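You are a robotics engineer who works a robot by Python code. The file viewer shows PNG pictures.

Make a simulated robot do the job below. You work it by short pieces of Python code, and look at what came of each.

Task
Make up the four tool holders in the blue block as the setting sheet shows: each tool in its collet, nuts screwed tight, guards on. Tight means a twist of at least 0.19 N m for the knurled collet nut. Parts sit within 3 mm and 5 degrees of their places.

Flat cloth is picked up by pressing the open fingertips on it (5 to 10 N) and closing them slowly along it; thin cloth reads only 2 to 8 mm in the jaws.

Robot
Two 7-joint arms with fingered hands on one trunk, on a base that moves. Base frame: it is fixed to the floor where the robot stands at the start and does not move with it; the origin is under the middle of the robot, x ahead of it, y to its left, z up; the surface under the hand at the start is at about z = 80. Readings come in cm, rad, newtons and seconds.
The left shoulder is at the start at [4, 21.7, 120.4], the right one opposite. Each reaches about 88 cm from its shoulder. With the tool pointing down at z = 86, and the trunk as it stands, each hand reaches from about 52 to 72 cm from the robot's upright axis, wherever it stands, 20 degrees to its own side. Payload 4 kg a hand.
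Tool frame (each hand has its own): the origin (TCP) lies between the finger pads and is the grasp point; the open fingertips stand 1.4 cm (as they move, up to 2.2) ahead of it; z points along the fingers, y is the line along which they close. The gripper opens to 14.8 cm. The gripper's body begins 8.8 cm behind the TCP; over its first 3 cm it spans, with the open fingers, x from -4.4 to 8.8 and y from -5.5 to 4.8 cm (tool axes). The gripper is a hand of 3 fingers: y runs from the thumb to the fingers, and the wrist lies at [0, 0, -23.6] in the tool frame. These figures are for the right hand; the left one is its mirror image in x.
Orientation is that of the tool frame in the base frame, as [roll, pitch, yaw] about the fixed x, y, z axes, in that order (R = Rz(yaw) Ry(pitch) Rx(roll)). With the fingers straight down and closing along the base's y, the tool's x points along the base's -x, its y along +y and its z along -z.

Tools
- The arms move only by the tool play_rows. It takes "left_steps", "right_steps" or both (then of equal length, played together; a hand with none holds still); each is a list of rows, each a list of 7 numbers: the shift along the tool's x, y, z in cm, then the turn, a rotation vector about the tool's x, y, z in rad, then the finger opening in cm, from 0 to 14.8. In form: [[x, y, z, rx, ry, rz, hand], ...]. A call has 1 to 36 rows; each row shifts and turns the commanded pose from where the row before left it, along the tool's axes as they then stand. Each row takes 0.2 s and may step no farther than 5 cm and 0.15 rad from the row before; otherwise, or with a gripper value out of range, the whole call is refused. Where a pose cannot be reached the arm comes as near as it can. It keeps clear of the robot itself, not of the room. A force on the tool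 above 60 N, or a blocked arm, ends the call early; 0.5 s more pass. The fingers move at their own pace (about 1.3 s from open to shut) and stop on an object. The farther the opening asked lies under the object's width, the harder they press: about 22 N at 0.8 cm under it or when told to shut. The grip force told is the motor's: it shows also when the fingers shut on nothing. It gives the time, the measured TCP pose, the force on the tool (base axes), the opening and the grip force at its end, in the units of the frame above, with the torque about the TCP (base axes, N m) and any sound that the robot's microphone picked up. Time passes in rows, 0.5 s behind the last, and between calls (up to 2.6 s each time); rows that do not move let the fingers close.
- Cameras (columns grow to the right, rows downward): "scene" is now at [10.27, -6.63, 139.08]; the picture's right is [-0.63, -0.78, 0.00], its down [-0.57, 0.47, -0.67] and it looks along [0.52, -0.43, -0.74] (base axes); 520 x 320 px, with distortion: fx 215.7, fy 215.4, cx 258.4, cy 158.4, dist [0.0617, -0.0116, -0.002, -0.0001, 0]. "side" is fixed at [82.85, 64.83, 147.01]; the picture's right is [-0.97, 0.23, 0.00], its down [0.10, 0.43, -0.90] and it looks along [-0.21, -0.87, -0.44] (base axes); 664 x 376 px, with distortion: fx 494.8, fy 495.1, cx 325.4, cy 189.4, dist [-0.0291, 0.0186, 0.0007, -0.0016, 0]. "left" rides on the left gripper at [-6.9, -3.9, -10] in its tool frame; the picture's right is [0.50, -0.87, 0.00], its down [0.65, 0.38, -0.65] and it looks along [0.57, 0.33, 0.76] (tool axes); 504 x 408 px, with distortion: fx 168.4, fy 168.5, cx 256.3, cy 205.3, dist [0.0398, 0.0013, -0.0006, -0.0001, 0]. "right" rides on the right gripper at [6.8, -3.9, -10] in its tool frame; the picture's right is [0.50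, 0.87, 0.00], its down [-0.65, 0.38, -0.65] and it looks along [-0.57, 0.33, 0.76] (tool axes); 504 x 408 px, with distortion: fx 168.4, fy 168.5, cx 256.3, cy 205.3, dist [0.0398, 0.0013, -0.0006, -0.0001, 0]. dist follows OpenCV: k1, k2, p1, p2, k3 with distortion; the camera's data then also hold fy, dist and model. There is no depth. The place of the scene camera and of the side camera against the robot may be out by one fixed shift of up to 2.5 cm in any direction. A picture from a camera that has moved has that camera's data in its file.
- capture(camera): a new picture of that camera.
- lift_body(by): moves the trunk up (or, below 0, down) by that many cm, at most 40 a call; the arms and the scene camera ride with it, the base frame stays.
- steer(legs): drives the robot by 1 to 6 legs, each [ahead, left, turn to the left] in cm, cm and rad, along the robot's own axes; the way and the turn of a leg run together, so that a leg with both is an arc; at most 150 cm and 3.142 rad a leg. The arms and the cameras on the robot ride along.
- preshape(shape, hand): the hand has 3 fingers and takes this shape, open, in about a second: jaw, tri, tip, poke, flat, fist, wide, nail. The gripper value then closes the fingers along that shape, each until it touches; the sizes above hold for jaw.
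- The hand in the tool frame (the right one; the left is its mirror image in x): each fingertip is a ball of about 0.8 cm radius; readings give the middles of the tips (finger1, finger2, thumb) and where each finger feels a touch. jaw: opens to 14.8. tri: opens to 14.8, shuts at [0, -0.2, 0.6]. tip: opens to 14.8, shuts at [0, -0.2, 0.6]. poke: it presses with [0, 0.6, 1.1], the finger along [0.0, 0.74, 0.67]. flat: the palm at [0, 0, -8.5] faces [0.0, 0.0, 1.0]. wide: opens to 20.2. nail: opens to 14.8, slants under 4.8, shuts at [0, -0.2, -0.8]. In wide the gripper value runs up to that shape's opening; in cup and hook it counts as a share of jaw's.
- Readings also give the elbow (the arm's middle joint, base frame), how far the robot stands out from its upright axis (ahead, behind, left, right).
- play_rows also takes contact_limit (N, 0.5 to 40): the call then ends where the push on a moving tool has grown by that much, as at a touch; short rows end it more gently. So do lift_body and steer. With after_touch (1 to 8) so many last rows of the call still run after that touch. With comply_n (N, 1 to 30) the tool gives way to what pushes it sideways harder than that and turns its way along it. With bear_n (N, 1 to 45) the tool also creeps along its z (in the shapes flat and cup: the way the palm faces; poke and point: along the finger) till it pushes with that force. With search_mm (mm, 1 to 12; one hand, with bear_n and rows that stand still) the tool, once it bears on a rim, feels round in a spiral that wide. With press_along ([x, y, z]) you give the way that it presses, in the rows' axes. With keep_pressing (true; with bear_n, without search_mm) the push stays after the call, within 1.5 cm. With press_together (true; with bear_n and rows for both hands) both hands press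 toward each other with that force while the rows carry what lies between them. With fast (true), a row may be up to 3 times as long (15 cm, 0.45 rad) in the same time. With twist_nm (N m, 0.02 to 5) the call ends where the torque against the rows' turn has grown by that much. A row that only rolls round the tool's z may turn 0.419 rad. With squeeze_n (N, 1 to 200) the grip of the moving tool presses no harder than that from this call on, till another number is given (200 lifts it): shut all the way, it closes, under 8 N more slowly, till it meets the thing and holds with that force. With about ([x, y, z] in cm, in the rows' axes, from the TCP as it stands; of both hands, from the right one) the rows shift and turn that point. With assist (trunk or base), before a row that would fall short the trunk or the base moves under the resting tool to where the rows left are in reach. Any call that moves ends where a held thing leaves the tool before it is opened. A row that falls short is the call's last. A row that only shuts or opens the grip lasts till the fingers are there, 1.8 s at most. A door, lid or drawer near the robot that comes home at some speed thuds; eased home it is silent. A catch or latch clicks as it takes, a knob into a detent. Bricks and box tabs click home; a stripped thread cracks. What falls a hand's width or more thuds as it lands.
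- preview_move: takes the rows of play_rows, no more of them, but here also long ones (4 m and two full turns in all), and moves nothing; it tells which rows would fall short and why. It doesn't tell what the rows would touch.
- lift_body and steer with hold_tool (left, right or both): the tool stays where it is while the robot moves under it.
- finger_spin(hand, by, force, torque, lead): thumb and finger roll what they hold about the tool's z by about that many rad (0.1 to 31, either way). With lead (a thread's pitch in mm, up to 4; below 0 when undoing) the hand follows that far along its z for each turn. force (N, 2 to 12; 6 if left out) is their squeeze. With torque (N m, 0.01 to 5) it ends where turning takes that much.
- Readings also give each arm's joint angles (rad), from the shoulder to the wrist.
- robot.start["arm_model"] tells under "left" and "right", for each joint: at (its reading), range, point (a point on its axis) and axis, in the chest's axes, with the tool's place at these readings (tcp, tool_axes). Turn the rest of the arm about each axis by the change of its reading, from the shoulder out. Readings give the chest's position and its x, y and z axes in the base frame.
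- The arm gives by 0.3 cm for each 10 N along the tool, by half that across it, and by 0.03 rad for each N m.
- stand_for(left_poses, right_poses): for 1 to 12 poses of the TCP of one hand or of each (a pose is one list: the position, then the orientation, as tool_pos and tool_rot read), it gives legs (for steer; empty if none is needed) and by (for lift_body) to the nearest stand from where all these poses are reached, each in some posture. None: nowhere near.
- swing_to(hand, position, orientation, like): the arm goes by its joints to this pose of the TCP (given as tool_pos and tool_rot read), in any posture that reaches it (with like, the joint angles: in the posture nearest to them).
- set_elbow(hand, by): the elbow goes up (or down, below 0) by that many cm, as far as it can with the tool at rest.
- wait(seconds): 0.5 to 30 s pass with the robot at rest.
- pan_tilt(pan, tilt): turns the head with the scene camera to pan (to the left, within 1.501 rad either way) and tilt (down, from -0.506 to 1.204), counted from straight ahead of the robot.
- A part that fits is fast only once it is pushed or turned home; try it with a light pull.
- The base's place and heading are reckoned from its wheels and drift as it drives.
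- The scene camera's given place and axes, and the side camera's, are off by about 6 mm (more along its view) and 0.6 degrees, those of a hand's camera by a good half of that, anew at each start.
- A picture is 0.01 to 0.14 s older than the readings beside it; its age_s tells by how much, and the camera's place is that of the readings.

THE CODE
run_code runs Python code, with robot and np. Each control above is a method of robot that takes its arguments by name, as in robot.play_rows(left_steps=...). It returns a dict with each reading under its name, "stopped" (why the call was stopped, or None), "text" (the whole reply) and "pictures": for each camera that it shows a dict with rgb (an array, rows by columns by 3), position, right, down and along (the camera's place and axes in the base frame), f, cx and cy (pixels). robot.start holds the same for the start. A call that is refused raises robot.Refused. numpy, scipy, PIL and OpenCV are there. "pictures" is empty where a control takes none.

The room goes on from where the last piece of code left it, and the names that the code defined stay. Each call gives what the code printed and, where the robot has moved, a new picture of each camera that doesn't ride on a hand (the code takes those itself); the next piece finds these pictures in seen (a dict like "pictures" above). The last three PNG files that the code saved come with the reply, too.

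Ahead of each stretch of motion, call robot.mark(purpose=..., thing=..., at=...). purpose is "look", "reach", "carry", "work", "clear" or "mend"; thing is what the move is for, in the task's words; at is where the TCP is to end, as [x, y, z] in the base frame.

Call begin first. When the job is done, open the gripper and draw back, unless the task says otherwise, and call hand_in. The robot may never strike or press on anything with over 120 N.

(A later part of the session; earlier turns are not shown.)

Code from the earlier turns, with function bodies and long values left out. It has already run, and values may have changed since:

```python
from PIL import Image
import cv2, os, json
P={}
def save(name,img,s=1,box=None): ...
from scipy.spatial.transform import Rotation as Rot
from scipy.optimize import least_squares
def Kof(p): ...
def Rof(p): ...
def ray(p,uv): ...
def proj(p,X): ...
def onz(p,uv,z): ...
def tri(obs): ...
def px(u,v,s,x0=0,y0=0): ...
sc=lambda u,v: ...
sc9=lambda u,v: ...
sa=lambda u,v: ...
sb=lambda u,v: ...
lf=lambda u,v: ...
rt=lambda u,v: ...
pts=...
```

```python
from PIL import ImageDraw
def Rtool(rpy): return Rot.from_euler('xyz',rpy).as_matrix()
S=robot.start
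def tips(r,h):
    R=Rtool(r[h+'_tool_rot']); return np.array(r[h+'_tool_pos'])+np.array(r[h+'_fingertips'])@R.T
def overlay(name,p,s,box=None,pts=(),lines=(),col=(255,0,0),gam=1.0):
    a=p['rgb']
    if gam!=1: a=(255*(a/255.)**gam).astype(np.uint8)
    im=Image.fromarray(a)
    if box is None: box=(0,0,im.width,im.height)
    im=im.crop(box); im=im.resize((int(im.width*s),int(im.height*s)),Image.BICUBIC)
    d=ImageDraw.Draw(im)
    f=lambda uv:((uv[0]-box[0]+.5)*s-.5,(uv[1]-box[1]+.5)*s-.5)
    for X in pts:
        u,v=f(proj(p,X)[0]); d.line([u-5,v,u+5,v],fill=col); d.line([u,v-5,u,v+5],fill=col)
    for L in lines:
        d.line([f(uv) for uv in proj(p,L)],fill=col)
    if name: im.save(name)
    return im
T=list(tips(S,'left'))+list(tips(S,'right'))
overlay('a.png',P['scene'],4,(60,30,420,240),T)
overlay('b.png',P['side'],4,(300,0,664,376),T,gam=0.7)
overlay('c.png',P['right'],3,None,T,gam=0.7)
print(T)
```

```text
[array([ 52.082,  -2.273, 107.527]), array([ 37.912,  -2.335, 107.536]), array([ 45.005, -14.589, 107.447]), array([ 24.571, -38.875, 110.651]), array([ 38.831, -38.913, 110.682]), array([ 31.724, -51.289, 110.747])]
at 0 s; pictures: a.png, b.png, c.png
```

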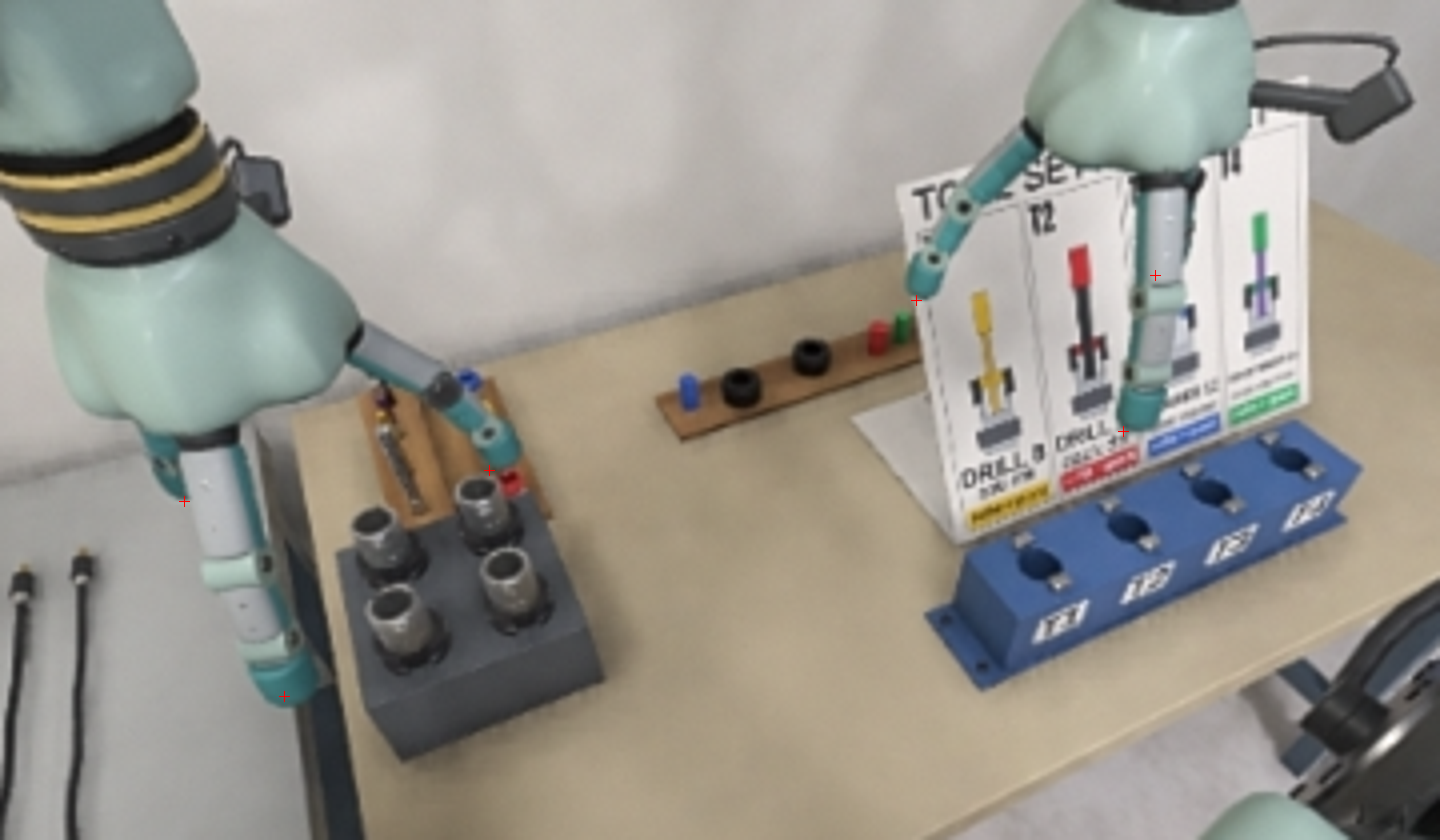

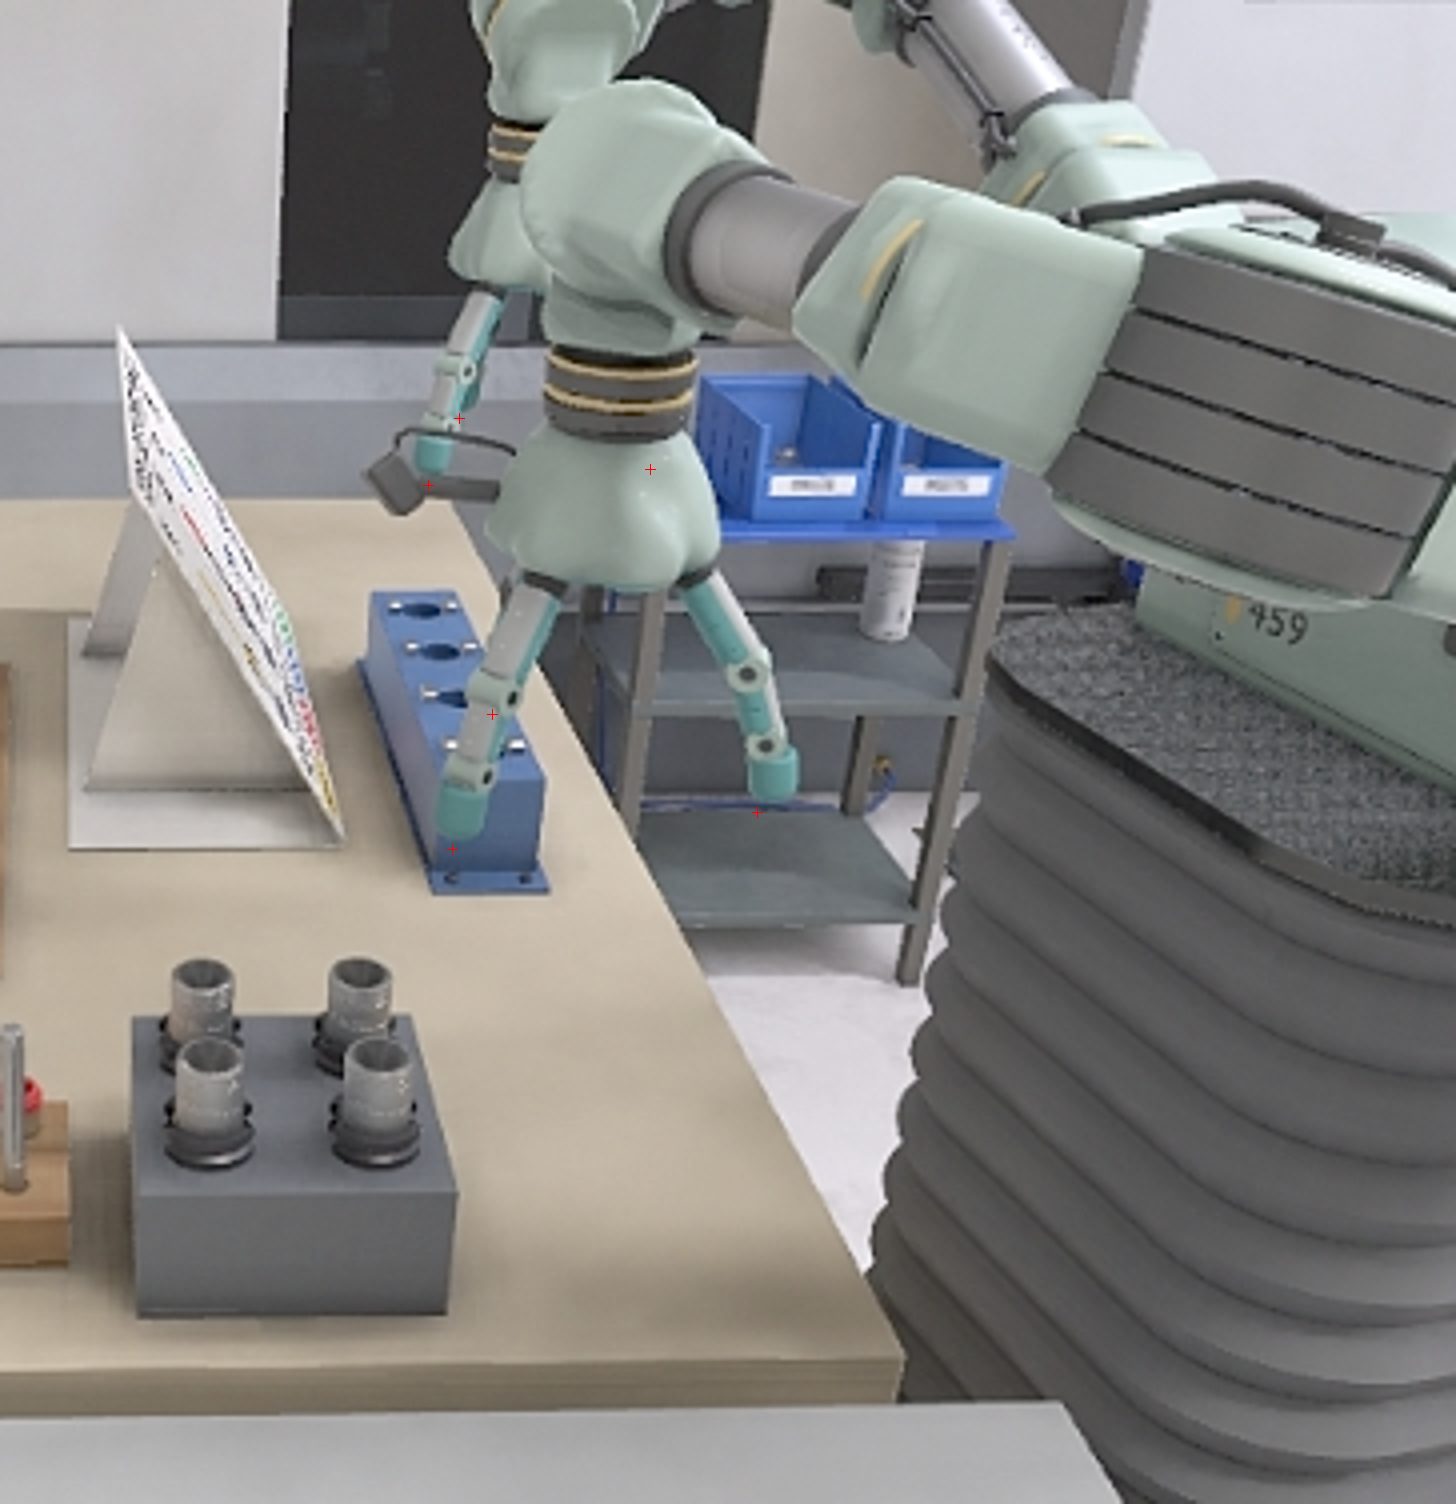

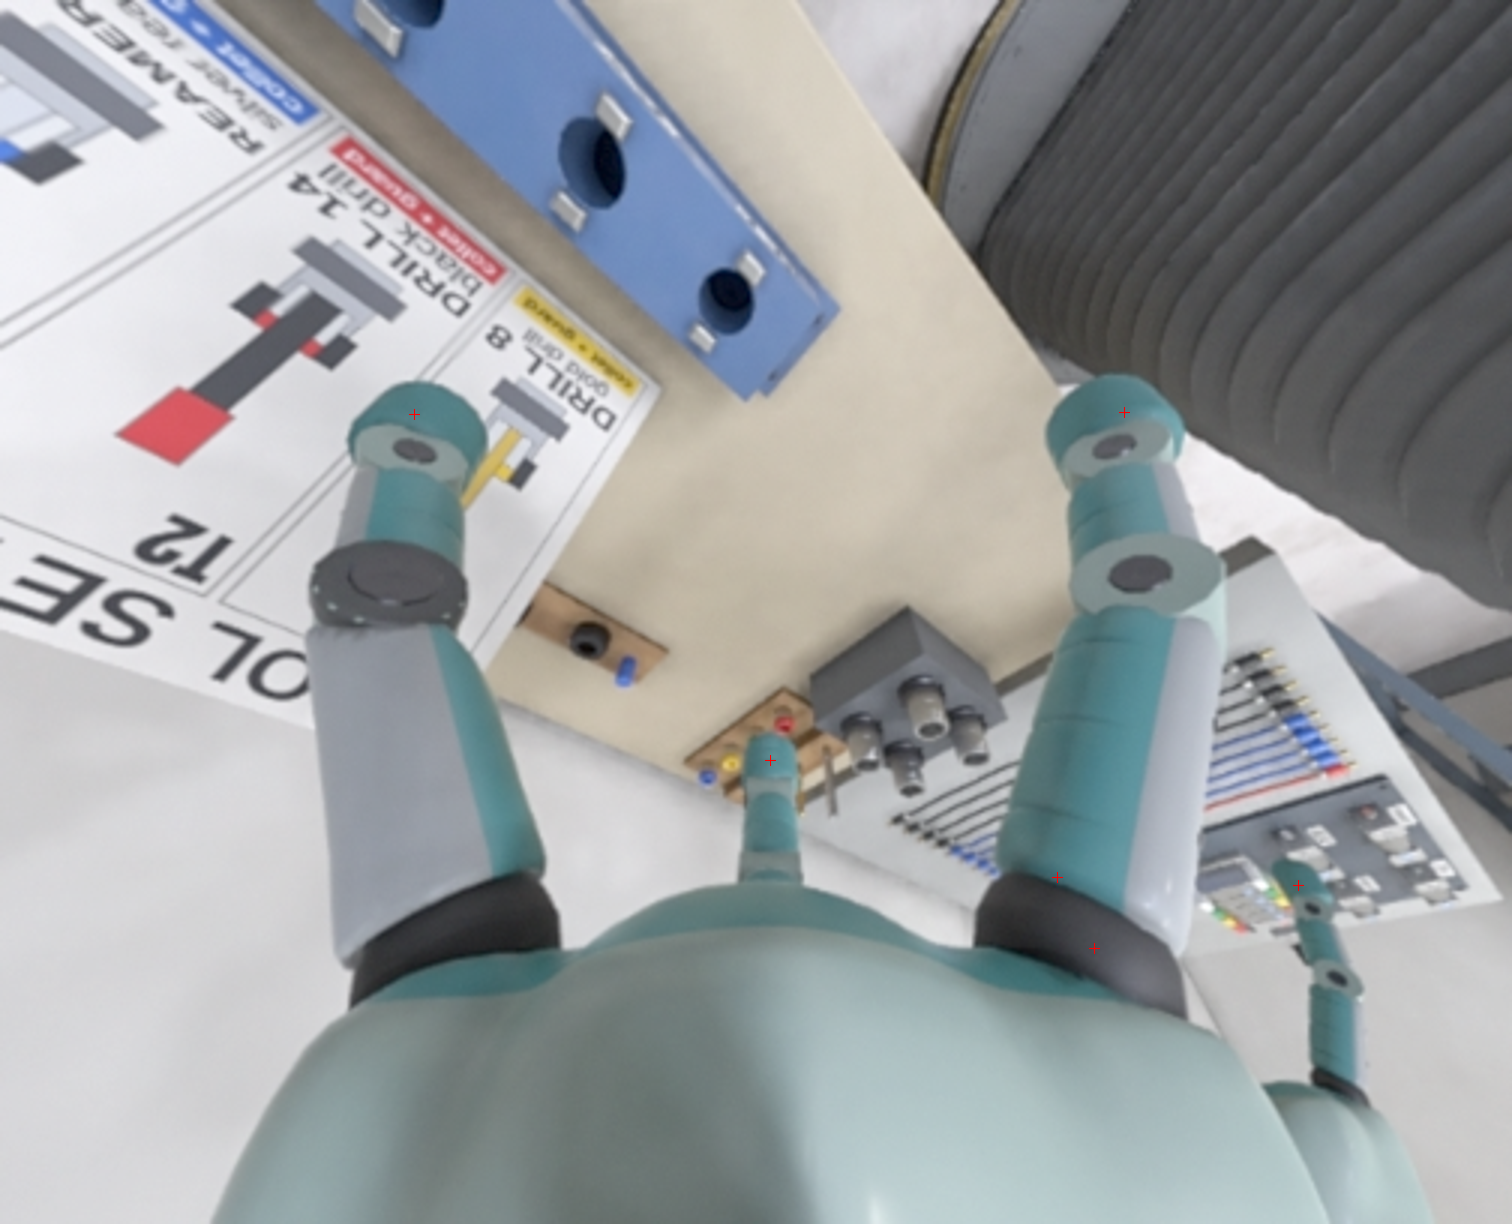

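```python
import copy
sc4=lambda u,v:(P['scene'],px(u,v,4,60,30))
sd4=lambda u,v:(P['side'],px(u,v,4,300,0))
rt3=lambda u,v:(P['right'],px(u,v,3))
known=[(T[0],[sd4(462,815)]),(T[1],[sd4(772,778),sc4(287,672),lf(644,634)]),(T[2],[sc4(501,445),lf(944,348)]),(T[0],[lf(357,345)]),
 (T[3],[sc4(1140,410),rt3(1120,410)]),(T[4],[sc4(922,280),sd4(431,458),rt3(770,760)]),(T[5],[rt3(414,414)])]
pts['sheetTL']=[sc9(82,280),sd4(133,490)]
pts['sheetTR']=[sc9(1008,38),sd4(118,325)]
pts['greyNRtop']=[sa(1248,173),lf(794,160),rt3(905,655)]
pts['greyNRbot']=[rt3(907,607),sc4(603,680)]
names=list(pts)
def adj(p,d,sh=np.zeros(3)):
    q=dict(p); R=Rot.from_rotvec(d[3:]).as_matrix()@Rof(p)
    q['position']=np.array(p['position'])+d[:3]+sh; q['right'],q['down'],q['along']=R.T; return q
cams=['scene','side','left','right']
def unpack(x):
    sh=x[:3]; Q={}
    for i,c in enumerate(cams): Q[id(P[c])]=adj(P[c],x[3+6*i:9+6*i],sh if i<2 else np.zeros(3))
    return Q,x[27:].reshape(-1,3)
def res(x):
    Q,X=unpack(x); r=[x[:3]/1.5]
    for i in range(4):
        k=1 if i<2 else .55
        r+= [x[3+6*i:6+6*i]/(.45*k), x[6+6*i:9+6*i]/(.007*k)]
    for n,Xn in zip(names,X):
        for p,uv in pts[n]: r.append((proj(Q[id(p)],Xn)[0]-uv)/.5)
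    for Xn,o in known:
        for p,uv in o: r.append((proj(Q[id(p)],Xn)[0]-uv)/1.3)
    return np.concatenate(r)
x0=np.concatenate([np.zeros(27)]+[tri(pts[n])[0] for n in names])
so=least_squares(res,x0,loss='soft_l1'); Q,X=unpack(so.x)
print(so.x[:3]); print(so.x[3:27].reshape(4,6))
W0={}
for n,Xn in zip(names,X):
    W0[n]=Xn; print(n,Xn,[np.round(proj(Q[id(p)],Xn)[0]-uv,1) for p,uv in pts[n]])
PA={c:Q[id(P[c])] for c in cams}
for nm,pp in [('far tool',[83,-18,90]),('far collet',[81,-25,84]),('far nut',[59,-80,83])]:
    for h in ['left','right']:
        r=robot.stand_for(**{h+'_poses':[pp+[3.1416,0,3.1416]]}); print(nm,h,r['text'])
```

```text
[ 0.092  0.207 -1.262]
[[ 0.131  0.055  0.143  0.005  0.004  0.007]
 [-0.122 -0.036 -0.257  0.003  0.001  0.003]
 [ 0.268  0.129 -0.    -0.001 -0.006  0.003]
 [-0.048 -0.005  0.102  0.004  0.     0.001]]
T1 [ 30.848 -46.242  87.22 ] [array([0., 0.]), array([-0.,  0.])]
T2 [ 29.085 -54.386  87.301] [array([-0.1, -0.3]), array([ 0. , -0.1]), array([0.1, 0.1])]
T3 [ 27.216 -62.258  87.482] [array([ 0. , -0.2]), array([0.1, 0.1])]
T4 [ 25.413 -70.314  87.521] [array([ 0., -0.]), array([0., 0.])]
H_nearL [52.677 -7.125 92.17 ] [array([ 0. , -0.5]), array([0.3, 0.2]), array([-0. , -0.1]), array([ 0.2, -0.1])]
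H_nearR [ 51.117 -14.059  92.222] [array([-0.1,  0.1]), array([0.3, 0.2]), array([ 0.2, -0.2]), array([0.4, 0.1])]
H_farL [60.378 -8.806 92.18 ] [array([ 0.1, -0.7]), array([0.5, 0.4]), array([-0.3,  0.3])]
H_farR [ 58.826 -15.826  92.2  ] [array([ 0.4, -0.6]), array([0.1, 0.3]), array([0.3, 0.1])]
gblue [ 68.915 -39.871  83.813] [array([-0.3,  0.5]), array([ 0.1, -0. ]), array([-0.5,  0.2])]
nut1 [ 66.815 -44.864  82.889] [array([ 0.3, -0. ]), array([0.1, 0.3]), array([-0.1,  0.4])]
nut2 [ 66.246 -53.388  82.924] [array([-0.,  0.]), array([-0., -0.])]
gred [ 63.948 -60.551  83.588] [array([-0. ,  0.1]), array([-0. , -0.1])]
ggreen [ 63.608 -63.689  83.7  ] [array([ 0. , -0.2]), array([0.1, 0.1])]
cred [ 67.461 -20.252  83.422] [array([-0.1,  0.4]), array([ 0.1, -0.1]), array([-0.4,  0.1])]
cblue [ 82.629 -23.41   83.62 ] [array([-0.1,  0.3]), array([0.1, 0. ]), array([-0.5,  0.2])]
blockcornerbottom [ 28.286 -38.845  79.998] [array([-0.1,  0.3]), array([-0.1, -0.2]), array([-0. , -0.1])]
blockcornerbottom2 [ 36.067 -40.29   80.139] [array([-0.,  0.]), array([-0., -0.])]
sheetBL [ 39.492 -47.916  80.261] [array([ 0. , -0.1]), array([-0.4, -0.1]), array([ 0.3, -0.2])]
sheetTL [ 53.961 -50.944 105.854] [array([-0.1,  1.2]), array([-0.2, -0.7])]
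greyNRtop [ 47.056 -16.983  87.237] [array([-0.6, -0.2]), array([-0., -0.]), array([ 6.6, -0.5])]
greyNLtop [50.179 -2.639 87.217] [array([-0.2,  0. ]), array([0. , 0.1])]
stripcorner [ 65.782 -36.528  80.296] [array([-0.3,  0.4]), array([-0.4, -0.8]), array([ 0.3, -0.9])]
sheetTR [ 45.182 -91.438 105.909] [array([ 0. , -0.3]), array([0.1, 0.3])]
greyNRbot [ 47.338 -16.887  79.853] [array([ 0.1, -0.2]), array([-0.1, -0.2])]
far tool left legs: [[7.5, -22.5, 0.0], [0.0, 0.0, -1.571]]
by: -20.0
far tool right legs: None
by: None
far collet left legs: [[7.5, -22.5, 0.0], [0.0, 0.0, -1.571]]
by: -20.0
far collet right legs: [[0.0, -7.5, 0.0], [0.0, 0.0, 1.047]]
by: -10.0
far nut left legs: [[0.0, -45.0, 0.0], [0.0, 0.0, -1.571]]
by: -20.0
far nut right legs: [[0.0, -45.0, 0.0], [0.0, 0.0, 0.524]]
by: -30.0
at 0 s; pictures: scene, side
```

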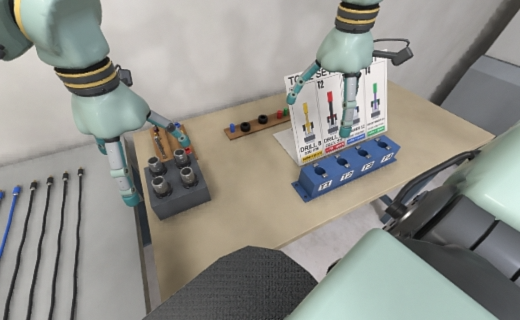

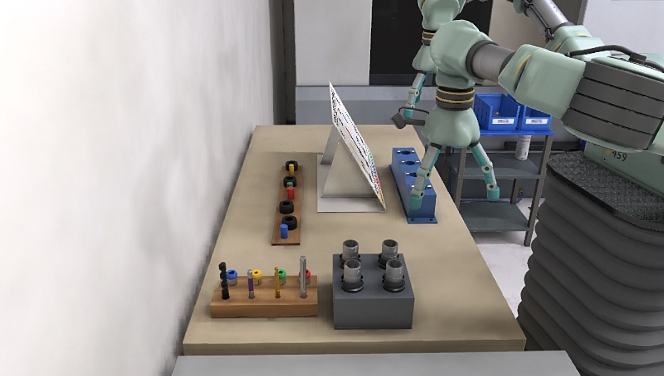

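```python
s_,d_,l_,r_=PA['scene'],PA['side'],PA['left'],PA['right']
E=[onz(d_,uv,80) for uv in [(253,126),(413.5,126),(525,340),(184,342)]]
print(np.array(E))
print(onz(s_,px(1485,408,3),80),onz(s_,px(400,400,3),80),onz(s_,px(840,745,3),80),onz(l_,px(625,465,2.5),80),onz(l_,px(1259,300,2.5),80),onz(r_,px(800,0,3),80),onz(r_,px(1060,390,3),80))
# trunk top plate outline
sdp=[(1135,605),(1060,608),(1010,628),(990,655),(1000,680),(1100,745),(1250,845),(1350,895),(1455,920)]
scp=[(430,958),(540,868),(655,778),(745,738),(840,755),(900,798),(950,848)]
for z in [90,95,100,105]:
    print(z); print(np.array([onz(d_,px(u,v,4,300,0),z)[:2] for u,v in sdp]).round(1).tolist()); print(np.array([onz(s_,px(u,v,3),z)[:2] for u,v in scp]).round(1).tolist())
AM=S['arm_model']
def fk(h,q,full=False):
    m=AM[h]; R=np.eye(3); t=np.zeros(3); ps=[];ax=[]
    for i in range(7):
        a=np.array(m['axis'][i]);a=a/np.linalg.norm(a); p=np.array(m['point'][i])
        ps.append(R@p+t); ax.append(R@a)
        Ri=Rot.from_rotvec(a*(q[i]-m['at'][i])).as_matrix()
        t=R@(p-Ri@p)+t; R=R@Ri
    pos=R@np.array(m['tcp'])+t; Rt=R@np.array(m['tool_axes']).T
    return (pos,Rt,np.array(ps),np.array(ax)) if full else (pos,Rt)
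for h in ['left','right']:
    pos,Rt,ps,ax=fk(h,S[h+'_joint angles'],True)
    C=np.array(S['chest axes']).T
    print(h,C@pos+S['chest position'],S[h+'_tool_pos'],C@ps[3]+S['chest position'],S[h+'_elbow'])
    pos,Rt,ps,ax=fk(h,np.zeros(7),True); print(pos,Rt,ps,ax,sep='\n')
```

```text
[[  68.073 -128.11    80.   ]
 [   4.387 -113.781   80.   ]
 [  30.662    5.439   80.   ]
 [  92.463   -8.4     80.   ]]
[   4.327 -115.461   80.   ] [92.861 -8.833 80.   ] [ 23.134 -23.616  80.   ] [30.523  4.235 80.   ] [ 18.735 -46.681  80.   ] [ 18.807 -48.454  80.   ] [ 24.686 -21.035  80.   ]
90
[[-25.9, -53.4], [-19.7, -54.2], [-13.4, -51.5], [-8.8, -47.3], [-6.7, -43.2], [-6.6, -32.6], [-6.3, -18.7], [-7.6, -12.4], [-11.2, -8.8]]
[[27.3, 6.1], [27.4, -0.7], [27.4, -9.1], [25.6, -15.6], [20.4, -20.2], [15.8, -21.5], [11.8, -21.8]]
95
[[-16.1, -42.8], [-10.5, -43.4], [-4.8, -41.0], [-0.6, -37.2], [1.3, -33.5], [1.4, -23.8], [1.7, -11.2], [0.6, -5.4], [-2.7, -2.1]]
[[25.5, 4.8], [25.7, -1.3], [25.6, -8.8], [24.1, -14.6], [19.4, -18.7], [15.3, -19.9], [11.7, -20.2]]
100
[[-6.3, -32.1], [-1.3, -32.7], [3.9, -30.5], [7.7, -27.1], [9.4, -23.7], [9.5, -15.0], [9.8, -3.6], [8.7, 1.5], [5.8, 4.5]]
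[[23.8, 3.5], [23.9, -1.9], [23.9, -8.5], [22.5, -13.7], [18.4, -17.3], [14.7, -18.3], [11.5, -18.6]]
105
[[3.5, -21.4], [8.0, -22.0], [12.6, -20.0], [16.0, -16.9], [17.5, -14.0], [17.5, -6.2], [17.8, 3.9], [16.9, 8.5], [14.2, 11.2]]
[[22.0, 2.2], [22.1, -2.5], [22.1, -8.3], [20.9, -12.7], [17.3, -15.9], [14.2, -16.7], [11.4, -17.0]]
left [ 44.405  -6.077 108.319] [44.99, -6.4, 108.11] [ 39.076  21.386 130.804] [39.53, 21.42, 130.73]
[  3.888  21.717 -87.812]
[[ 0.     1.     0.004]
 [ 1.    -0.    -0.002]
 [-0.002  0.004 -1.   ]]
[[  3.57   14.9     0.06 ]
 [  3.575  21.91    0.044]
 [  3.616  21.884 -10.906]
 [  6.712  21.829 -36.466]
 [  3.743  21.805 -45.363]
 [  3.811  21.767 -64.251]
 [  3.825  21.752 -69.752]]
[[ 0.    -1.     0.002]
 [ 1.    -0.     0.004]
 [-0.004  0.002  1.   ]
 [-0.    -1.     0.002]
 [-0.004  0.002  1.   ]
 [-0.002 -0.865  0.502]
 [-0.004  0.002  1.   ]]
right [ 31.238 -42.729 111.538] [31.72, -43.06, 111.27] [  5.53  -52.683 139.758] [5.65, -53.16, 139.69]
[  3.867 -21.58  -87.72 ]
[[-0.     1.     0.003]
 [ 1.     0.    -0.002]
 [-0.002  0.003 -1.   ]]
[[  3.57  -14.39    0.13 ]
 [  3.57  -21.4     0.14 ]
 [  3.602 -21.423 -10.817]
 [  6.704 -21.476 -36.369]
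 [  3.729 -21.49  -45.261]
 [  3.791 -21.527 -64.149]
 [  3.804 -21.543 -69.649]]
[[ 0.    -1.     0.002]
 [-1.    -0.    -0.004]
 [ 0.004 -0.002 -1.   ]
 [ 0.    -1.     0.002]
 [ 0.004 -0.002 -1.   ]
 [ 0.002 -0.867 -0.498]
 [ 0.003 -0.002 -1.   ]]
at 0 s; pictures: none, as the robot has not moved
```

```python
def rectify(p,O,ex,ey,w,h,k,gam=1.0):
    gx,gy=np.meshgrid(np.arange(int(w*k))/k,np.arange(int(h*k))/k)
    X=O+gx.reshape(-1,1)*ex+gy.reshape(-1,1)*ey
    uv=proj(p,X).astype(np.float32).reshape(gx.shape+(2,))
    a=cv2.remap(p['rgb'],uv[...,0],uv[...,1],cv2.INTER_CUBIC)
    return (255*(a/255.)**gam).astype(np.uint8)
ex=W0['sheetTR']-W0['sheetTL']; w=np.linalg.norm(ex); ex/=w
ey=W0['sheetBL']-W0['sheetTL']; hh=np.linalg.norm(ey); ey/=hh
print(w,hh,ex@ey,np.degrees(np.arctan2(ex[1],ex[0])))
O=W0['sheetTL']-ex-ey
Image.fromarray(rectify(r_,O,ex,ey,w+2,hh+2,36)).save('a.png')
Image.fromarray(rectify(s_,O,ex,ey,w+2,hh+2,36)).save('b.png')
save('c.png',(255*(P['left']['rgb']/255.)**.7).astype(np.uint8),10,(195,0,335,110))
print(tri([(d_,px(1060,1403,4,300,0)),(l_,px(612,510,2.5)),(r_,px(1255,537,3))]))
```

```text
41.4343090362567 29.55525814904835 0.002444309759397247 -102.2331486768873
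(array([24.729,  8.789, 78.485]), [array([-2.3,  3.2]), array([ 2.5, -0.9]), array([4.1, 1.6])])
at 0 s; pictures: a.png, b.png, c.png
```

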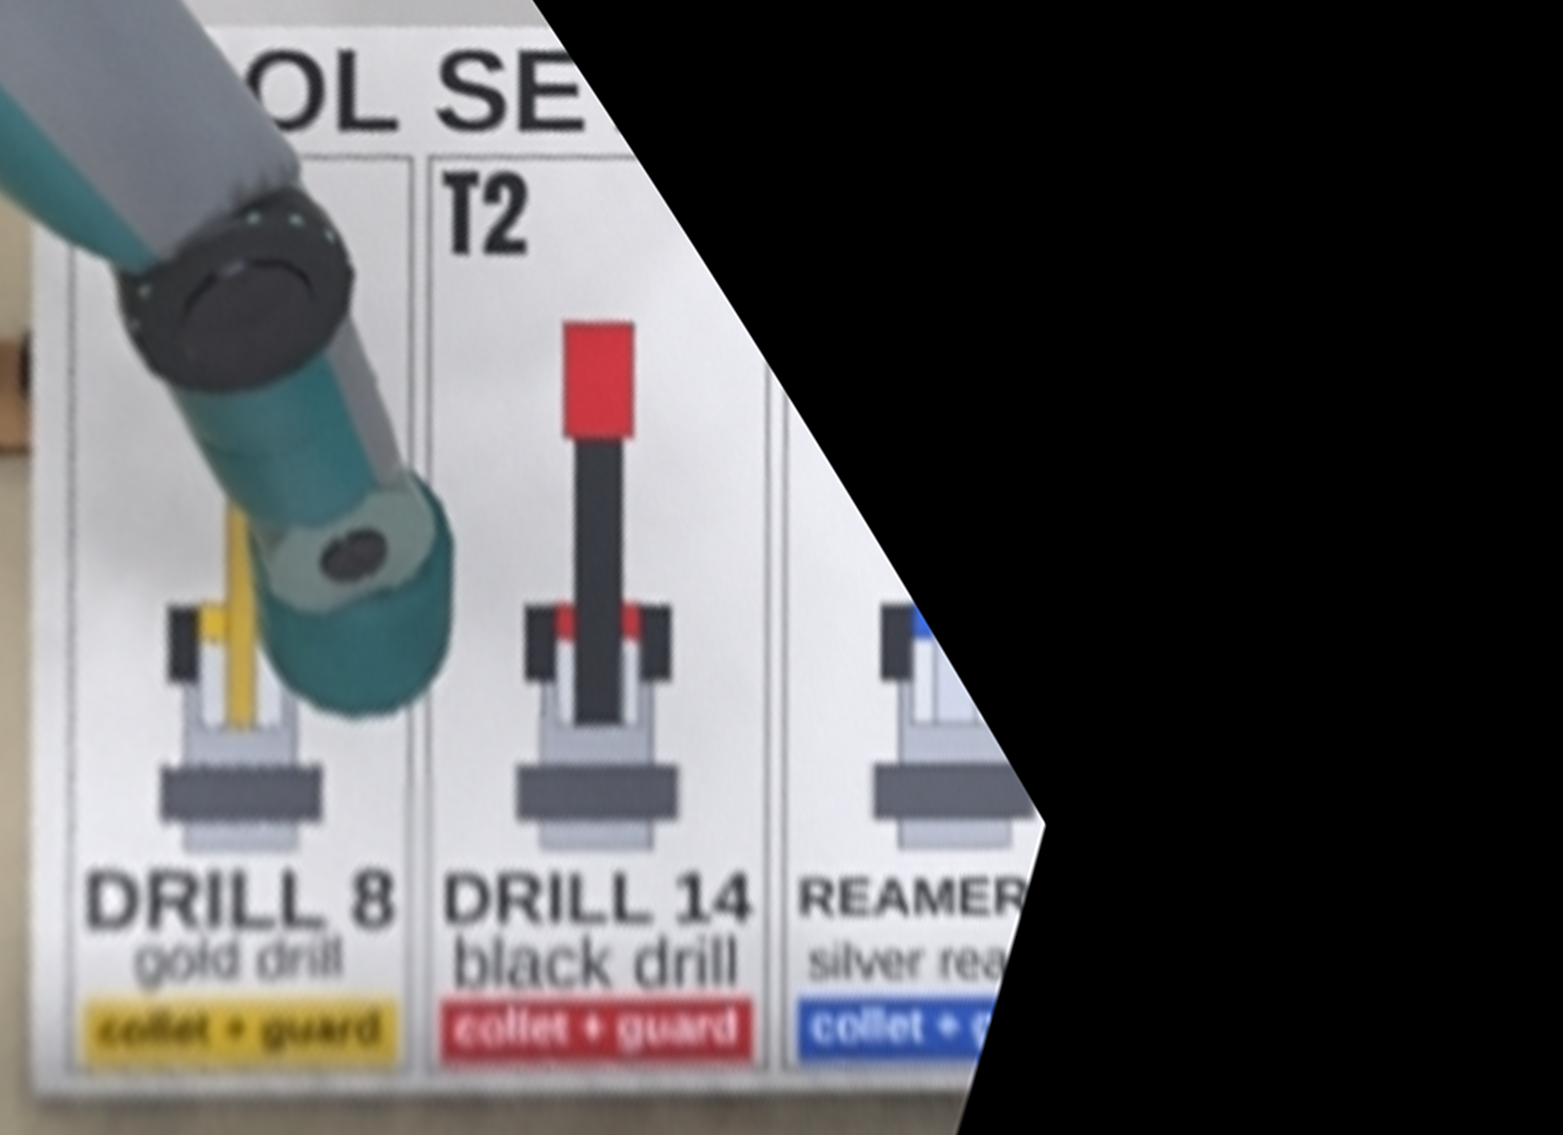

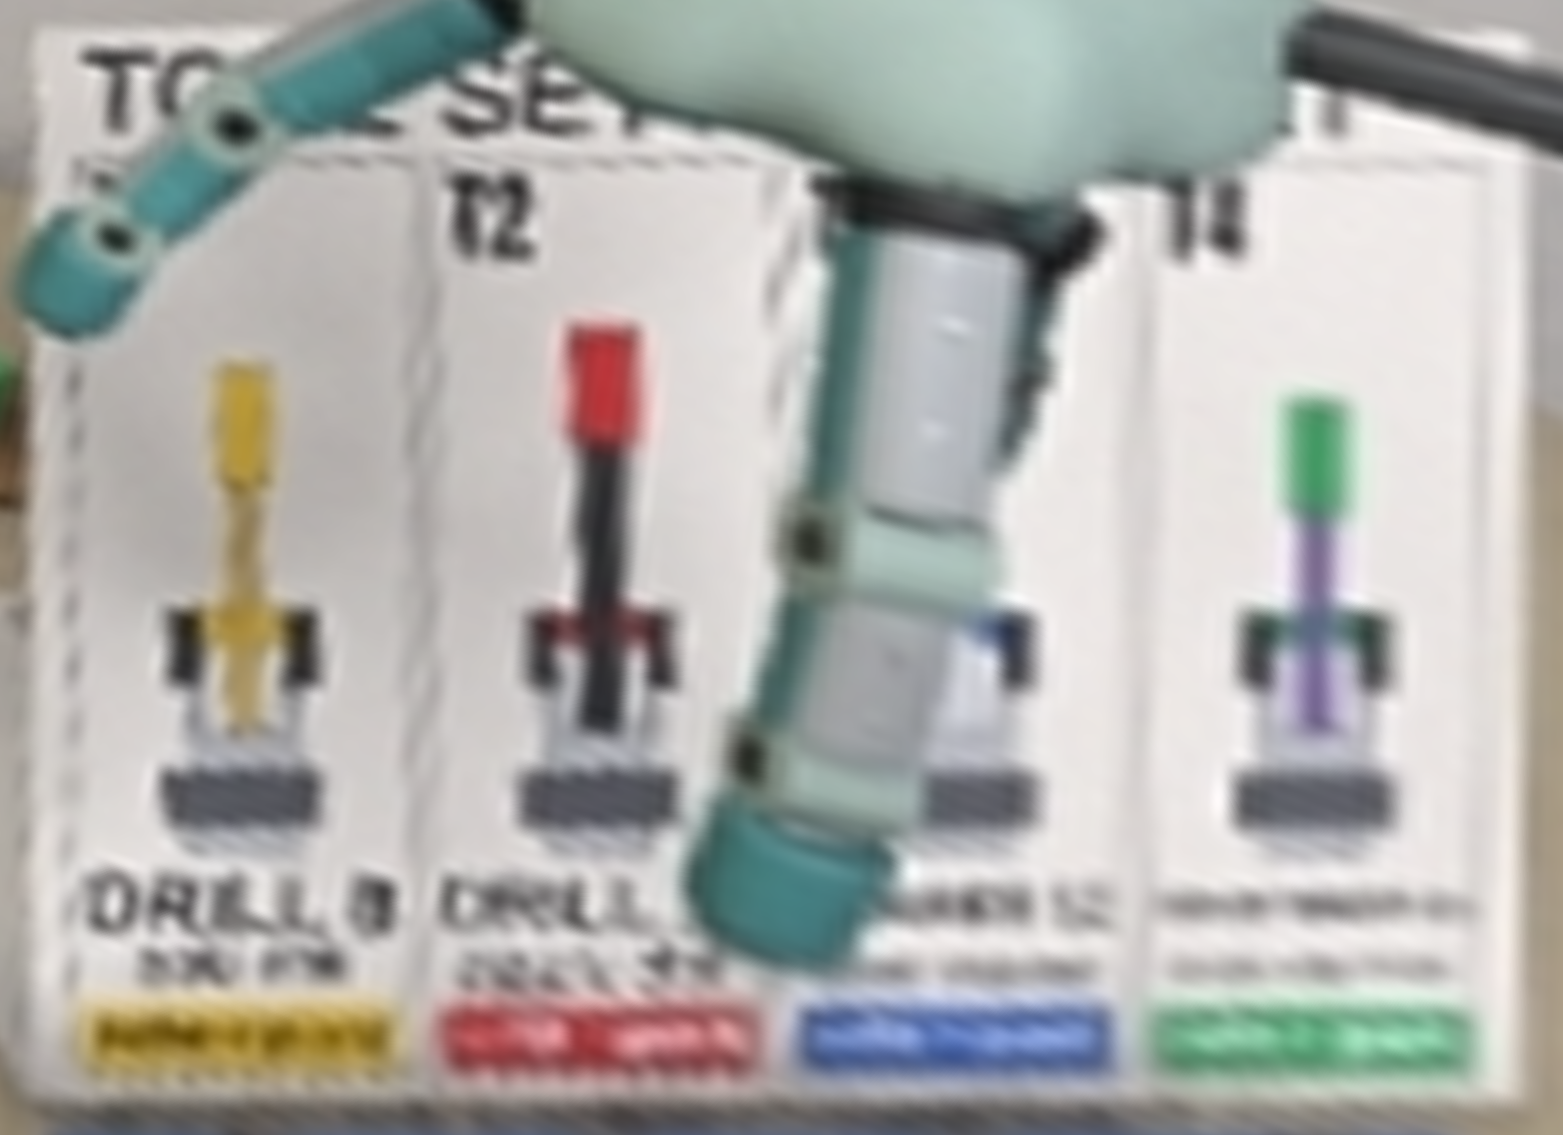

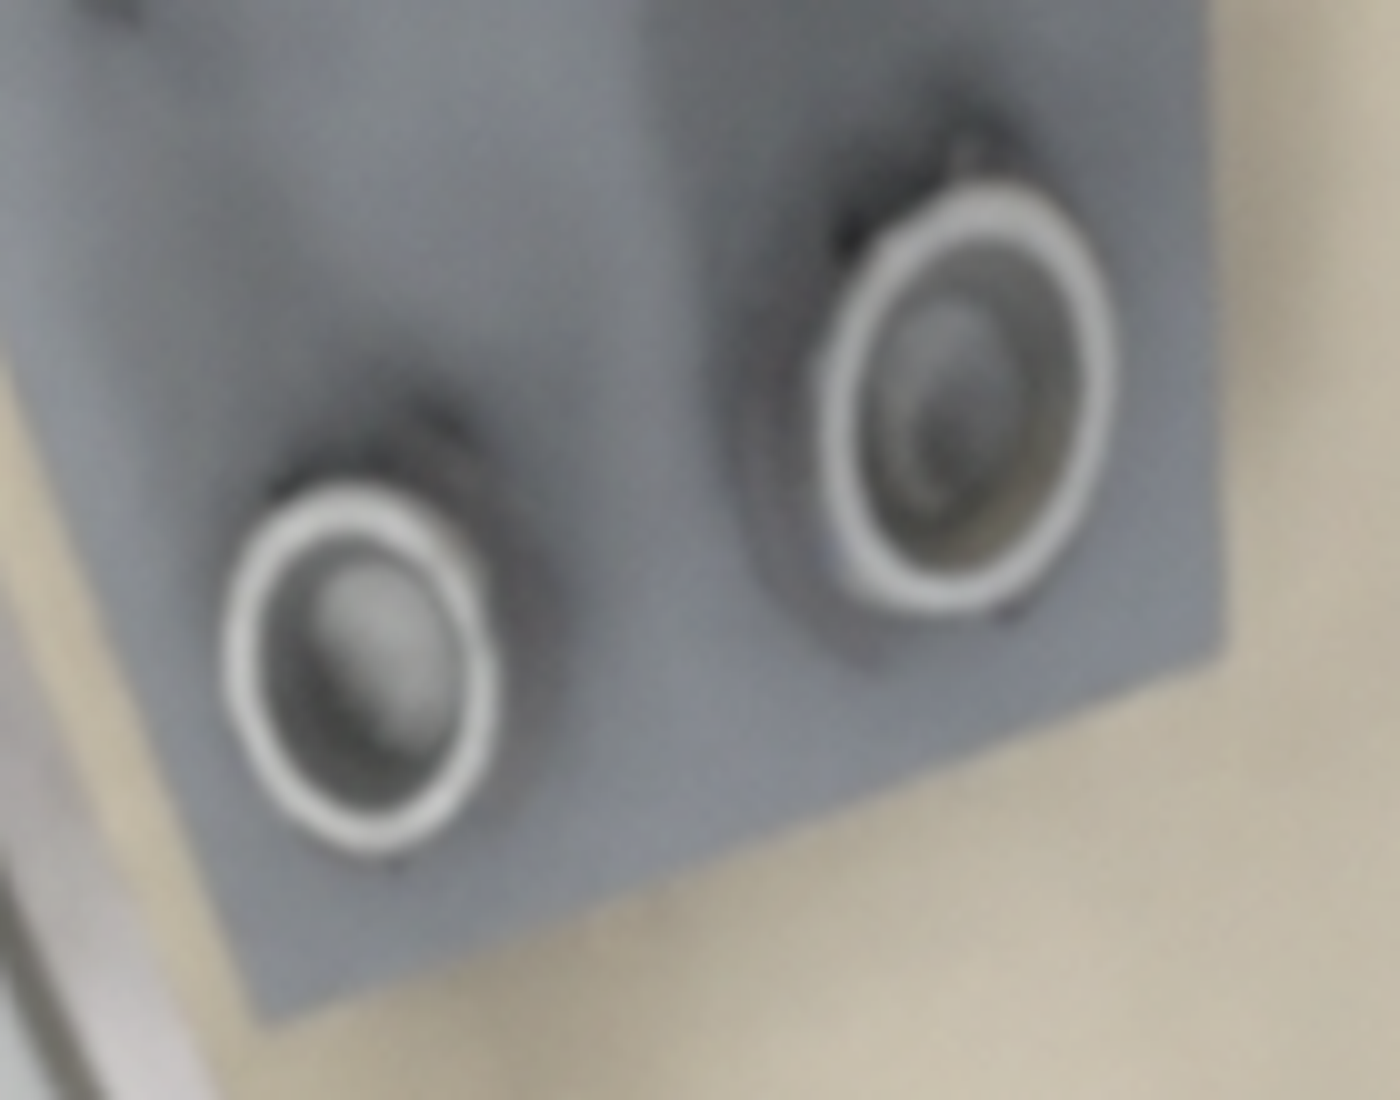

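```python
AL=np.radians(-12.5); EU=np.array([np.cos(AL),np.sin(AL),0]); EV=np.array([-np.sin(AL),np.cos(AL),0]); EZ=np.array([0,0,1.])
U0=28.7
def uv(X): X=np.array(X); return np.array([X@EU-U0,X@EV,X[2]])
def xy(u,v,z): return (u+U0)*EU+v*EV+z*EZ
def Rd(psi): return Rot.from_euler('xyz',[np.pi,0,np.radians(psi)]).as_matrix()
def psi_of(R): return np.degrees(np.arctan2(R[1,0],R[0,0]))
ST={'r':S}
def pose(h): r=ST['r']; return np.array(r[h+'_tool_pos'],float),Rtool(r[h+'_tool_rot'])
def show(r,hs=('left','right')):
    print('t',r.get('clock'),'stopped:',r.get('stopped'))
    for h in hs:
        R=Rtool(r[h+'_tool_rot'])
        print(h,'pos',r[h+'_tool_pos'],'psi %.1f'%psi_of(R),'tilt',np.degrees(R[:2,2]).round(2),'F',r[h+'_ft_force'],'M',r[h+'_torque'],'w',r[h+'_width'],'g',r[h+'_grasp_force'])
        print('   q',r[h+'_joint angles'],'elbow',r[h+'_elbow'],'tips',r[h+'_fingertips'])
    known_=set(S.keys())
    for k in r:
        if k not in known_: print('  ',k,':',r[k])
def upd(r):
    if 'left_tool_pos' in r: ST['r']=r
    return r
def smooth_path(P_,rad):
    # polyline in (x,y,z,psi,width) with rounded corners
    P_=[np.array(p,float) for p in P_]; out=[P_[0]]
    for i in range(1,len(P_)-1):
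        a,b,c=P_[i-1],P_[i],P_[i+1]
        la=np.linalg.norm((a-b)[:3]); lc=np.linalg.norm((c-b)[:3])
        if la<1e-6 or lc<1e-6: out.append(b); continue
        r_=rad[i-1] if hasattr(rad,'__len__') else rad
        p0=b+(a-b)*min(r_/la,.5); p1=b+(c-b)*min(r_/lc,.5)
        for t in np.linspace(0,1,12): out.append((1-t)**2*p0+2*t*(1-t)*b+t*t*p1)
    out.append(P_[-1]); return np.array(out)
def plan(h,wps,vmax=4.0,wmax=0.13,n=None,rad=4.0,w0=None,vmin=0.8,start=None,acc=1.0):
    # wps: (x,y,z,psi_deg,width); psi is taken unwrapped near the present one
    p0,R0=pose(h) if start is None else start
    ps0=psi_of(R0); ps0+=360*np.round((wps[0][3]-ps0)/360)
    if w0 is None: w0=wps[0][4]
    path=smooth_path([list(p0)+[ps0,w0]]+[list(w) for w in wps],rad)
    d=np.diff(path,axis=0); seg=np.maximum(np.linalg.norm(d[:,:3],axis=1),np.abs(np.radians(d[:,3]))*vmax/wmax)+1e-9
    s=np.concatenate([[0],np.cumsum(seg)]); L=s[-1]
    prof=lambda m:np.array([min(vmax,vmin+acc*i,vmin+acc*(m-1-i)) for i in range(m)])
    m=1
    while prof(m).sum()<L: m+=1
    if n: m=max(m,n)
    ss=np.cumsum(prof(m)); ss*=L/ss[-1]
    Q_=np.stack([np.interp(ss,s,path[:,k]) for k in range(5)],1)
    tilt0=Rot.from_matrix(R0@Rd(ps0).T).as_rotvec()
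    rows=[];p,R=p0,R0
    for i,q in enumerate(Q_):
        Rn=Rot.from_rotvec(tilt0*(1-ss[i]/L)).as_matrix()@Rd(q[3])
        rows.append([float(a) for a in list(R.T@(q[:3]-p))+list(Rot.from_matrix(R.T@Rn).as_rotvec())+[np.clip(q[4],0,14.8)]]); p,R=q[:3],Rn
    return rows
def ikq(h,pos,Rt,q0,elb=None):
    m=AM[h]; lo,hi=np.array(m['range']).T
    def f(q):
        p,R,ps,ax=fk(h,q,True)
        r=[p-pos,30*Rot.from_matrix(R@Rt.T).as_rotvec(),0.05*(q-q0)]
        if elb is not None: r.append([0.02*(ps[3][2]-elb)])
        return np.concatenate(r)
    so=least_squares(f,np.clip(q0,lo+1e-3,hi-1e-3),bounds=(lo,hi)); return so.x,np.linalg.norm(so.fun[:6])
for k in W0: print(k,uv(W0[k]))
CH=np.array(S['chest position'])
for ps_ in [180,160,138,-42]:
    for nm in ['H_nearR','H_farL','T1','T4']:
        X=W0[nm].copy(); X[2]=93
        q,e=ikq('right',X-CH,Rd(ps_),np.array(S['right_joint angles'])); print(ps_,nm,q.round(2),round(e,2))
```

```text
T1 [ 11.425 -38.469  87.22 ]
T2 [ 11.466 -46.802  87.301]
T3 [ 11.346 -54.892  87.482]
T4 [ 11.33  -63.146  87.521]
H_nearL [24.27   4.445 92.17 ]
H_nearR [24.248 -2.662 92.222]
H_farL [32.153  4.471 92.18 ]
H_farR [32.157 -2.718 92.2  ]
gblue [ 47.211 -24.01   83.813]
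nut1 [ 46.242 -29.339  82.889]
nut2 [ 47.531 -37.784  82.924]
gred [ 46.838 -45.275  83.588]
ggreen [ 47.185 -48.412  83.7  ]
cred [41.546 -5.171 83.422]
cblue [57.037 -4.971 83.62 ]
blockcornerbottom [  7.323 -31.802  79.998]
blockcornerbottom2 [ 15.233 -31.529  80.139]
sheetBL [ 20.227 -38.233  80.261]
sheetTL [ 35.008 -38.058 105.854]
greyNRtop [20.916 -6.396 87.237]
greyNLtop [20.86   8.284 87.217]
stripcorner [ 43.429 -21.425  80.296]
sheetTR [ 35.201 -79.491 105.909]
greyNRbot [21.171 -6.241 79.853]
180 H_nearR [-1.15  2.57  0.87  1.86 -1.64  1.11  2.37] 5.33
180 H_farL [-1.15  2.57  0.9   1.74 -1.57  1.04  2.28] 12.75
180 T1 [-0.13  1.81 -0.22  2.15 -1.94  1.35  1.75] 0.0
180 T4 [ 0.15  1.88 -0.81  1.4  -1.42  1.21  0.78] 0.0
160 H_nearR [-1.15  2.57  0.87  1.86 -1.64  1.11  2.72] 5.33
160 H_farL [-1.15  2.57  0.9   1.74 -1.57  1.04  2.63] 12.75
160 T1 [-0.09  1.77 -0.23  2.15 -1.98  1.41  2.08] 0.0
160 T4 [ 0.14  1.88 -0.8   1.4  -1.41  1.2   1.13] 0.0
138 H_nearR [-1.15  2.57  0.87  1.81 -1.58  1.13  3.  ] 5.5
138 H_farL [-1.15  2.57  0.9   1.73 -1.56  1.04  3.  ] 12.75
138 T1 [-0.05  1.74 -0.25  2.15 -2.01  1.46  2.45] 0.0
138 T4 [ 0.12  1.88 -0.8   1.4  -1.4   1.19  1.51] 0.0
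-42 H_nearR [-1.15  2.57  0.87  1.86 -1.64  1.11 -0.04] 5.33
-42 H_farL [-1.15  2.57  0.9   1.74 -1.57  1.04 -0.13] 12.75
-42 T1 [-0.27  1.98 -0.25  2.15 -1.78  1.08 -0.58] 0.0
-42 T4 [ 0.19  1.86 -0.82  1.4  -1.46  1.23 -1.63] 0.0
at 0 s; pictures: none, as the robot has not moved
```

```python
def stand_tf(th,uc,vc):
    hd=AL-np.radians(th); c=xy(uc,vc,0); Rz=Rot.from_euler('z',hd).as_matrix()
    return (lambda X:Rz.T@(X-c)),np.degrees(hd)
def longrows(h,poses,w=6):
    p,R=pose(h); rows=[]
    for q,ps_ in poses:
        Rn=Rd(ps_); rows.append([float(a) for a in list(R.T@(q-p))+list(Rot.from_matrix(R.T@Rn).as_rotvec())+[w]]); p,R=q,Rn
    return rows
tg=dict(nearR=(24.3,-2.7,91),nearL=(24.3,4.4,91),farL=(32.2,4.4,91),T1=(11.4,-38.5,91),T4=(11.4,-63.1,91),drill=(57.3,1,89),cblue=(57,-5,83.5),nut1=(46.2,-29.3,82.5),nut2=(47.5,-37.8,82.5))
for th,uc,vc in [(60,-24.2,-19.8),(70,-22.8,-16)]:
    f,hd=stand_tf(th,uc,vc)
    print(th,{k:(f(xy(*v)).round(1).tolist(),round(float(np.linalg.norm(f(xy(*v))[:2]-[3.6,21.9])),1)) for k,v in tg.items()})
    seq=[(24.3,-2.7,100),tg['nearR'],(24.3,-2.7,100),(11.4,-38.5,100),tg['T1'],(11.4,-38.5,106),(11.4,-63.1,106),tg['T4'],(11.4,-63.1,106),(57.3,1,100),tg['drill'],tg['cblue'],(57,-5,100),(11.4,-38.5,100)]
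    r=robot.preview_move(left_steps=longrows('left',[(f(xy(*s)),180) for s in seq])); print(r['text']); print([k for k in r])
```

```text
60 {'nearR': ([9.4, 50.6, 91.0], 29.2), 'nearL': ([3.3, 54.1, 91.0], 32.2), 'farL': ([7.2, 60.9, 91.0], 39.2), 'T1': ([34.0, 21.5, 91.0], 30.4), 'T4': ([55.3, 9.2, 91.0], 53.2), 'drill': ([22.7, 81.0, 89.0], 62.1), 'cblue': ([27.8, 77.7, 83.5], 60.8), 'nut1': ([43.4, 56.2, 82.5], 52.6), 'nut2': ([51.4, 53.1, 82.5], 57.1)}
left hand would fall short: row 1, 2, 3, 4, 10 (row 1: joint 4 at its end (1 is at the shoulder); short by 38.2 cm and 0.0 rad; another posture of the arm reaches the last pose; with assist the robot looks for a place from which the rows are in reach)
left fingertips at the last pose, as now bent (base frame): [[40.8, 25.7, 99.4], [26.6, 25.7, 99.4], [33.7, 13.4, 99.4]]
['stopped', 'text', 'left hand would fall short', 'left fingertips at the last pose, as now bent (base frame)', 'pictures']
70 {'nearR': ([3.6, 48.8, 91.0], 26.9), 'nearL': ([-3.1, 51.2, 91.0], 30.1), 'farL': ([-0.4, 58.7, 91.0], 37.0), 'T1': ([32.8, 24.4, 91.0], 29.4), 'T4': ([56.0, 16.0, 91.0], 52.7), 'drill': ([11.4, 81.1, 89.0], 59.7), 'cblue': ([17.0, 78.7, 83.5], 58.4), 'nut1': ([36.1, 60.3, 82.5], 50.3), 'nut2': ([44.5, 58.6, 82.5], 55.0)}
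left hand would fall short: row 1, 2, 3, 4 (row 1: joint 4 at its end (1 is at the shoulder); short by 42.3 cm and 0.0 rad; another posture of the arm reaches the last pose; with assist the robot looks for a place from which the rows are in reach)
left fingertips at the last pose, as now bent (base frame): [[39.6, 28.7, 99.4], [25.4, 28.7, 99.4], [32.5, 16.4, 99.4]]
['stopped', 'text', 'left hand would fall short', 'left fingertips at the last pose, as now bent (base frame)', 'pictures']
at 0 s; pictures: scene, side
```

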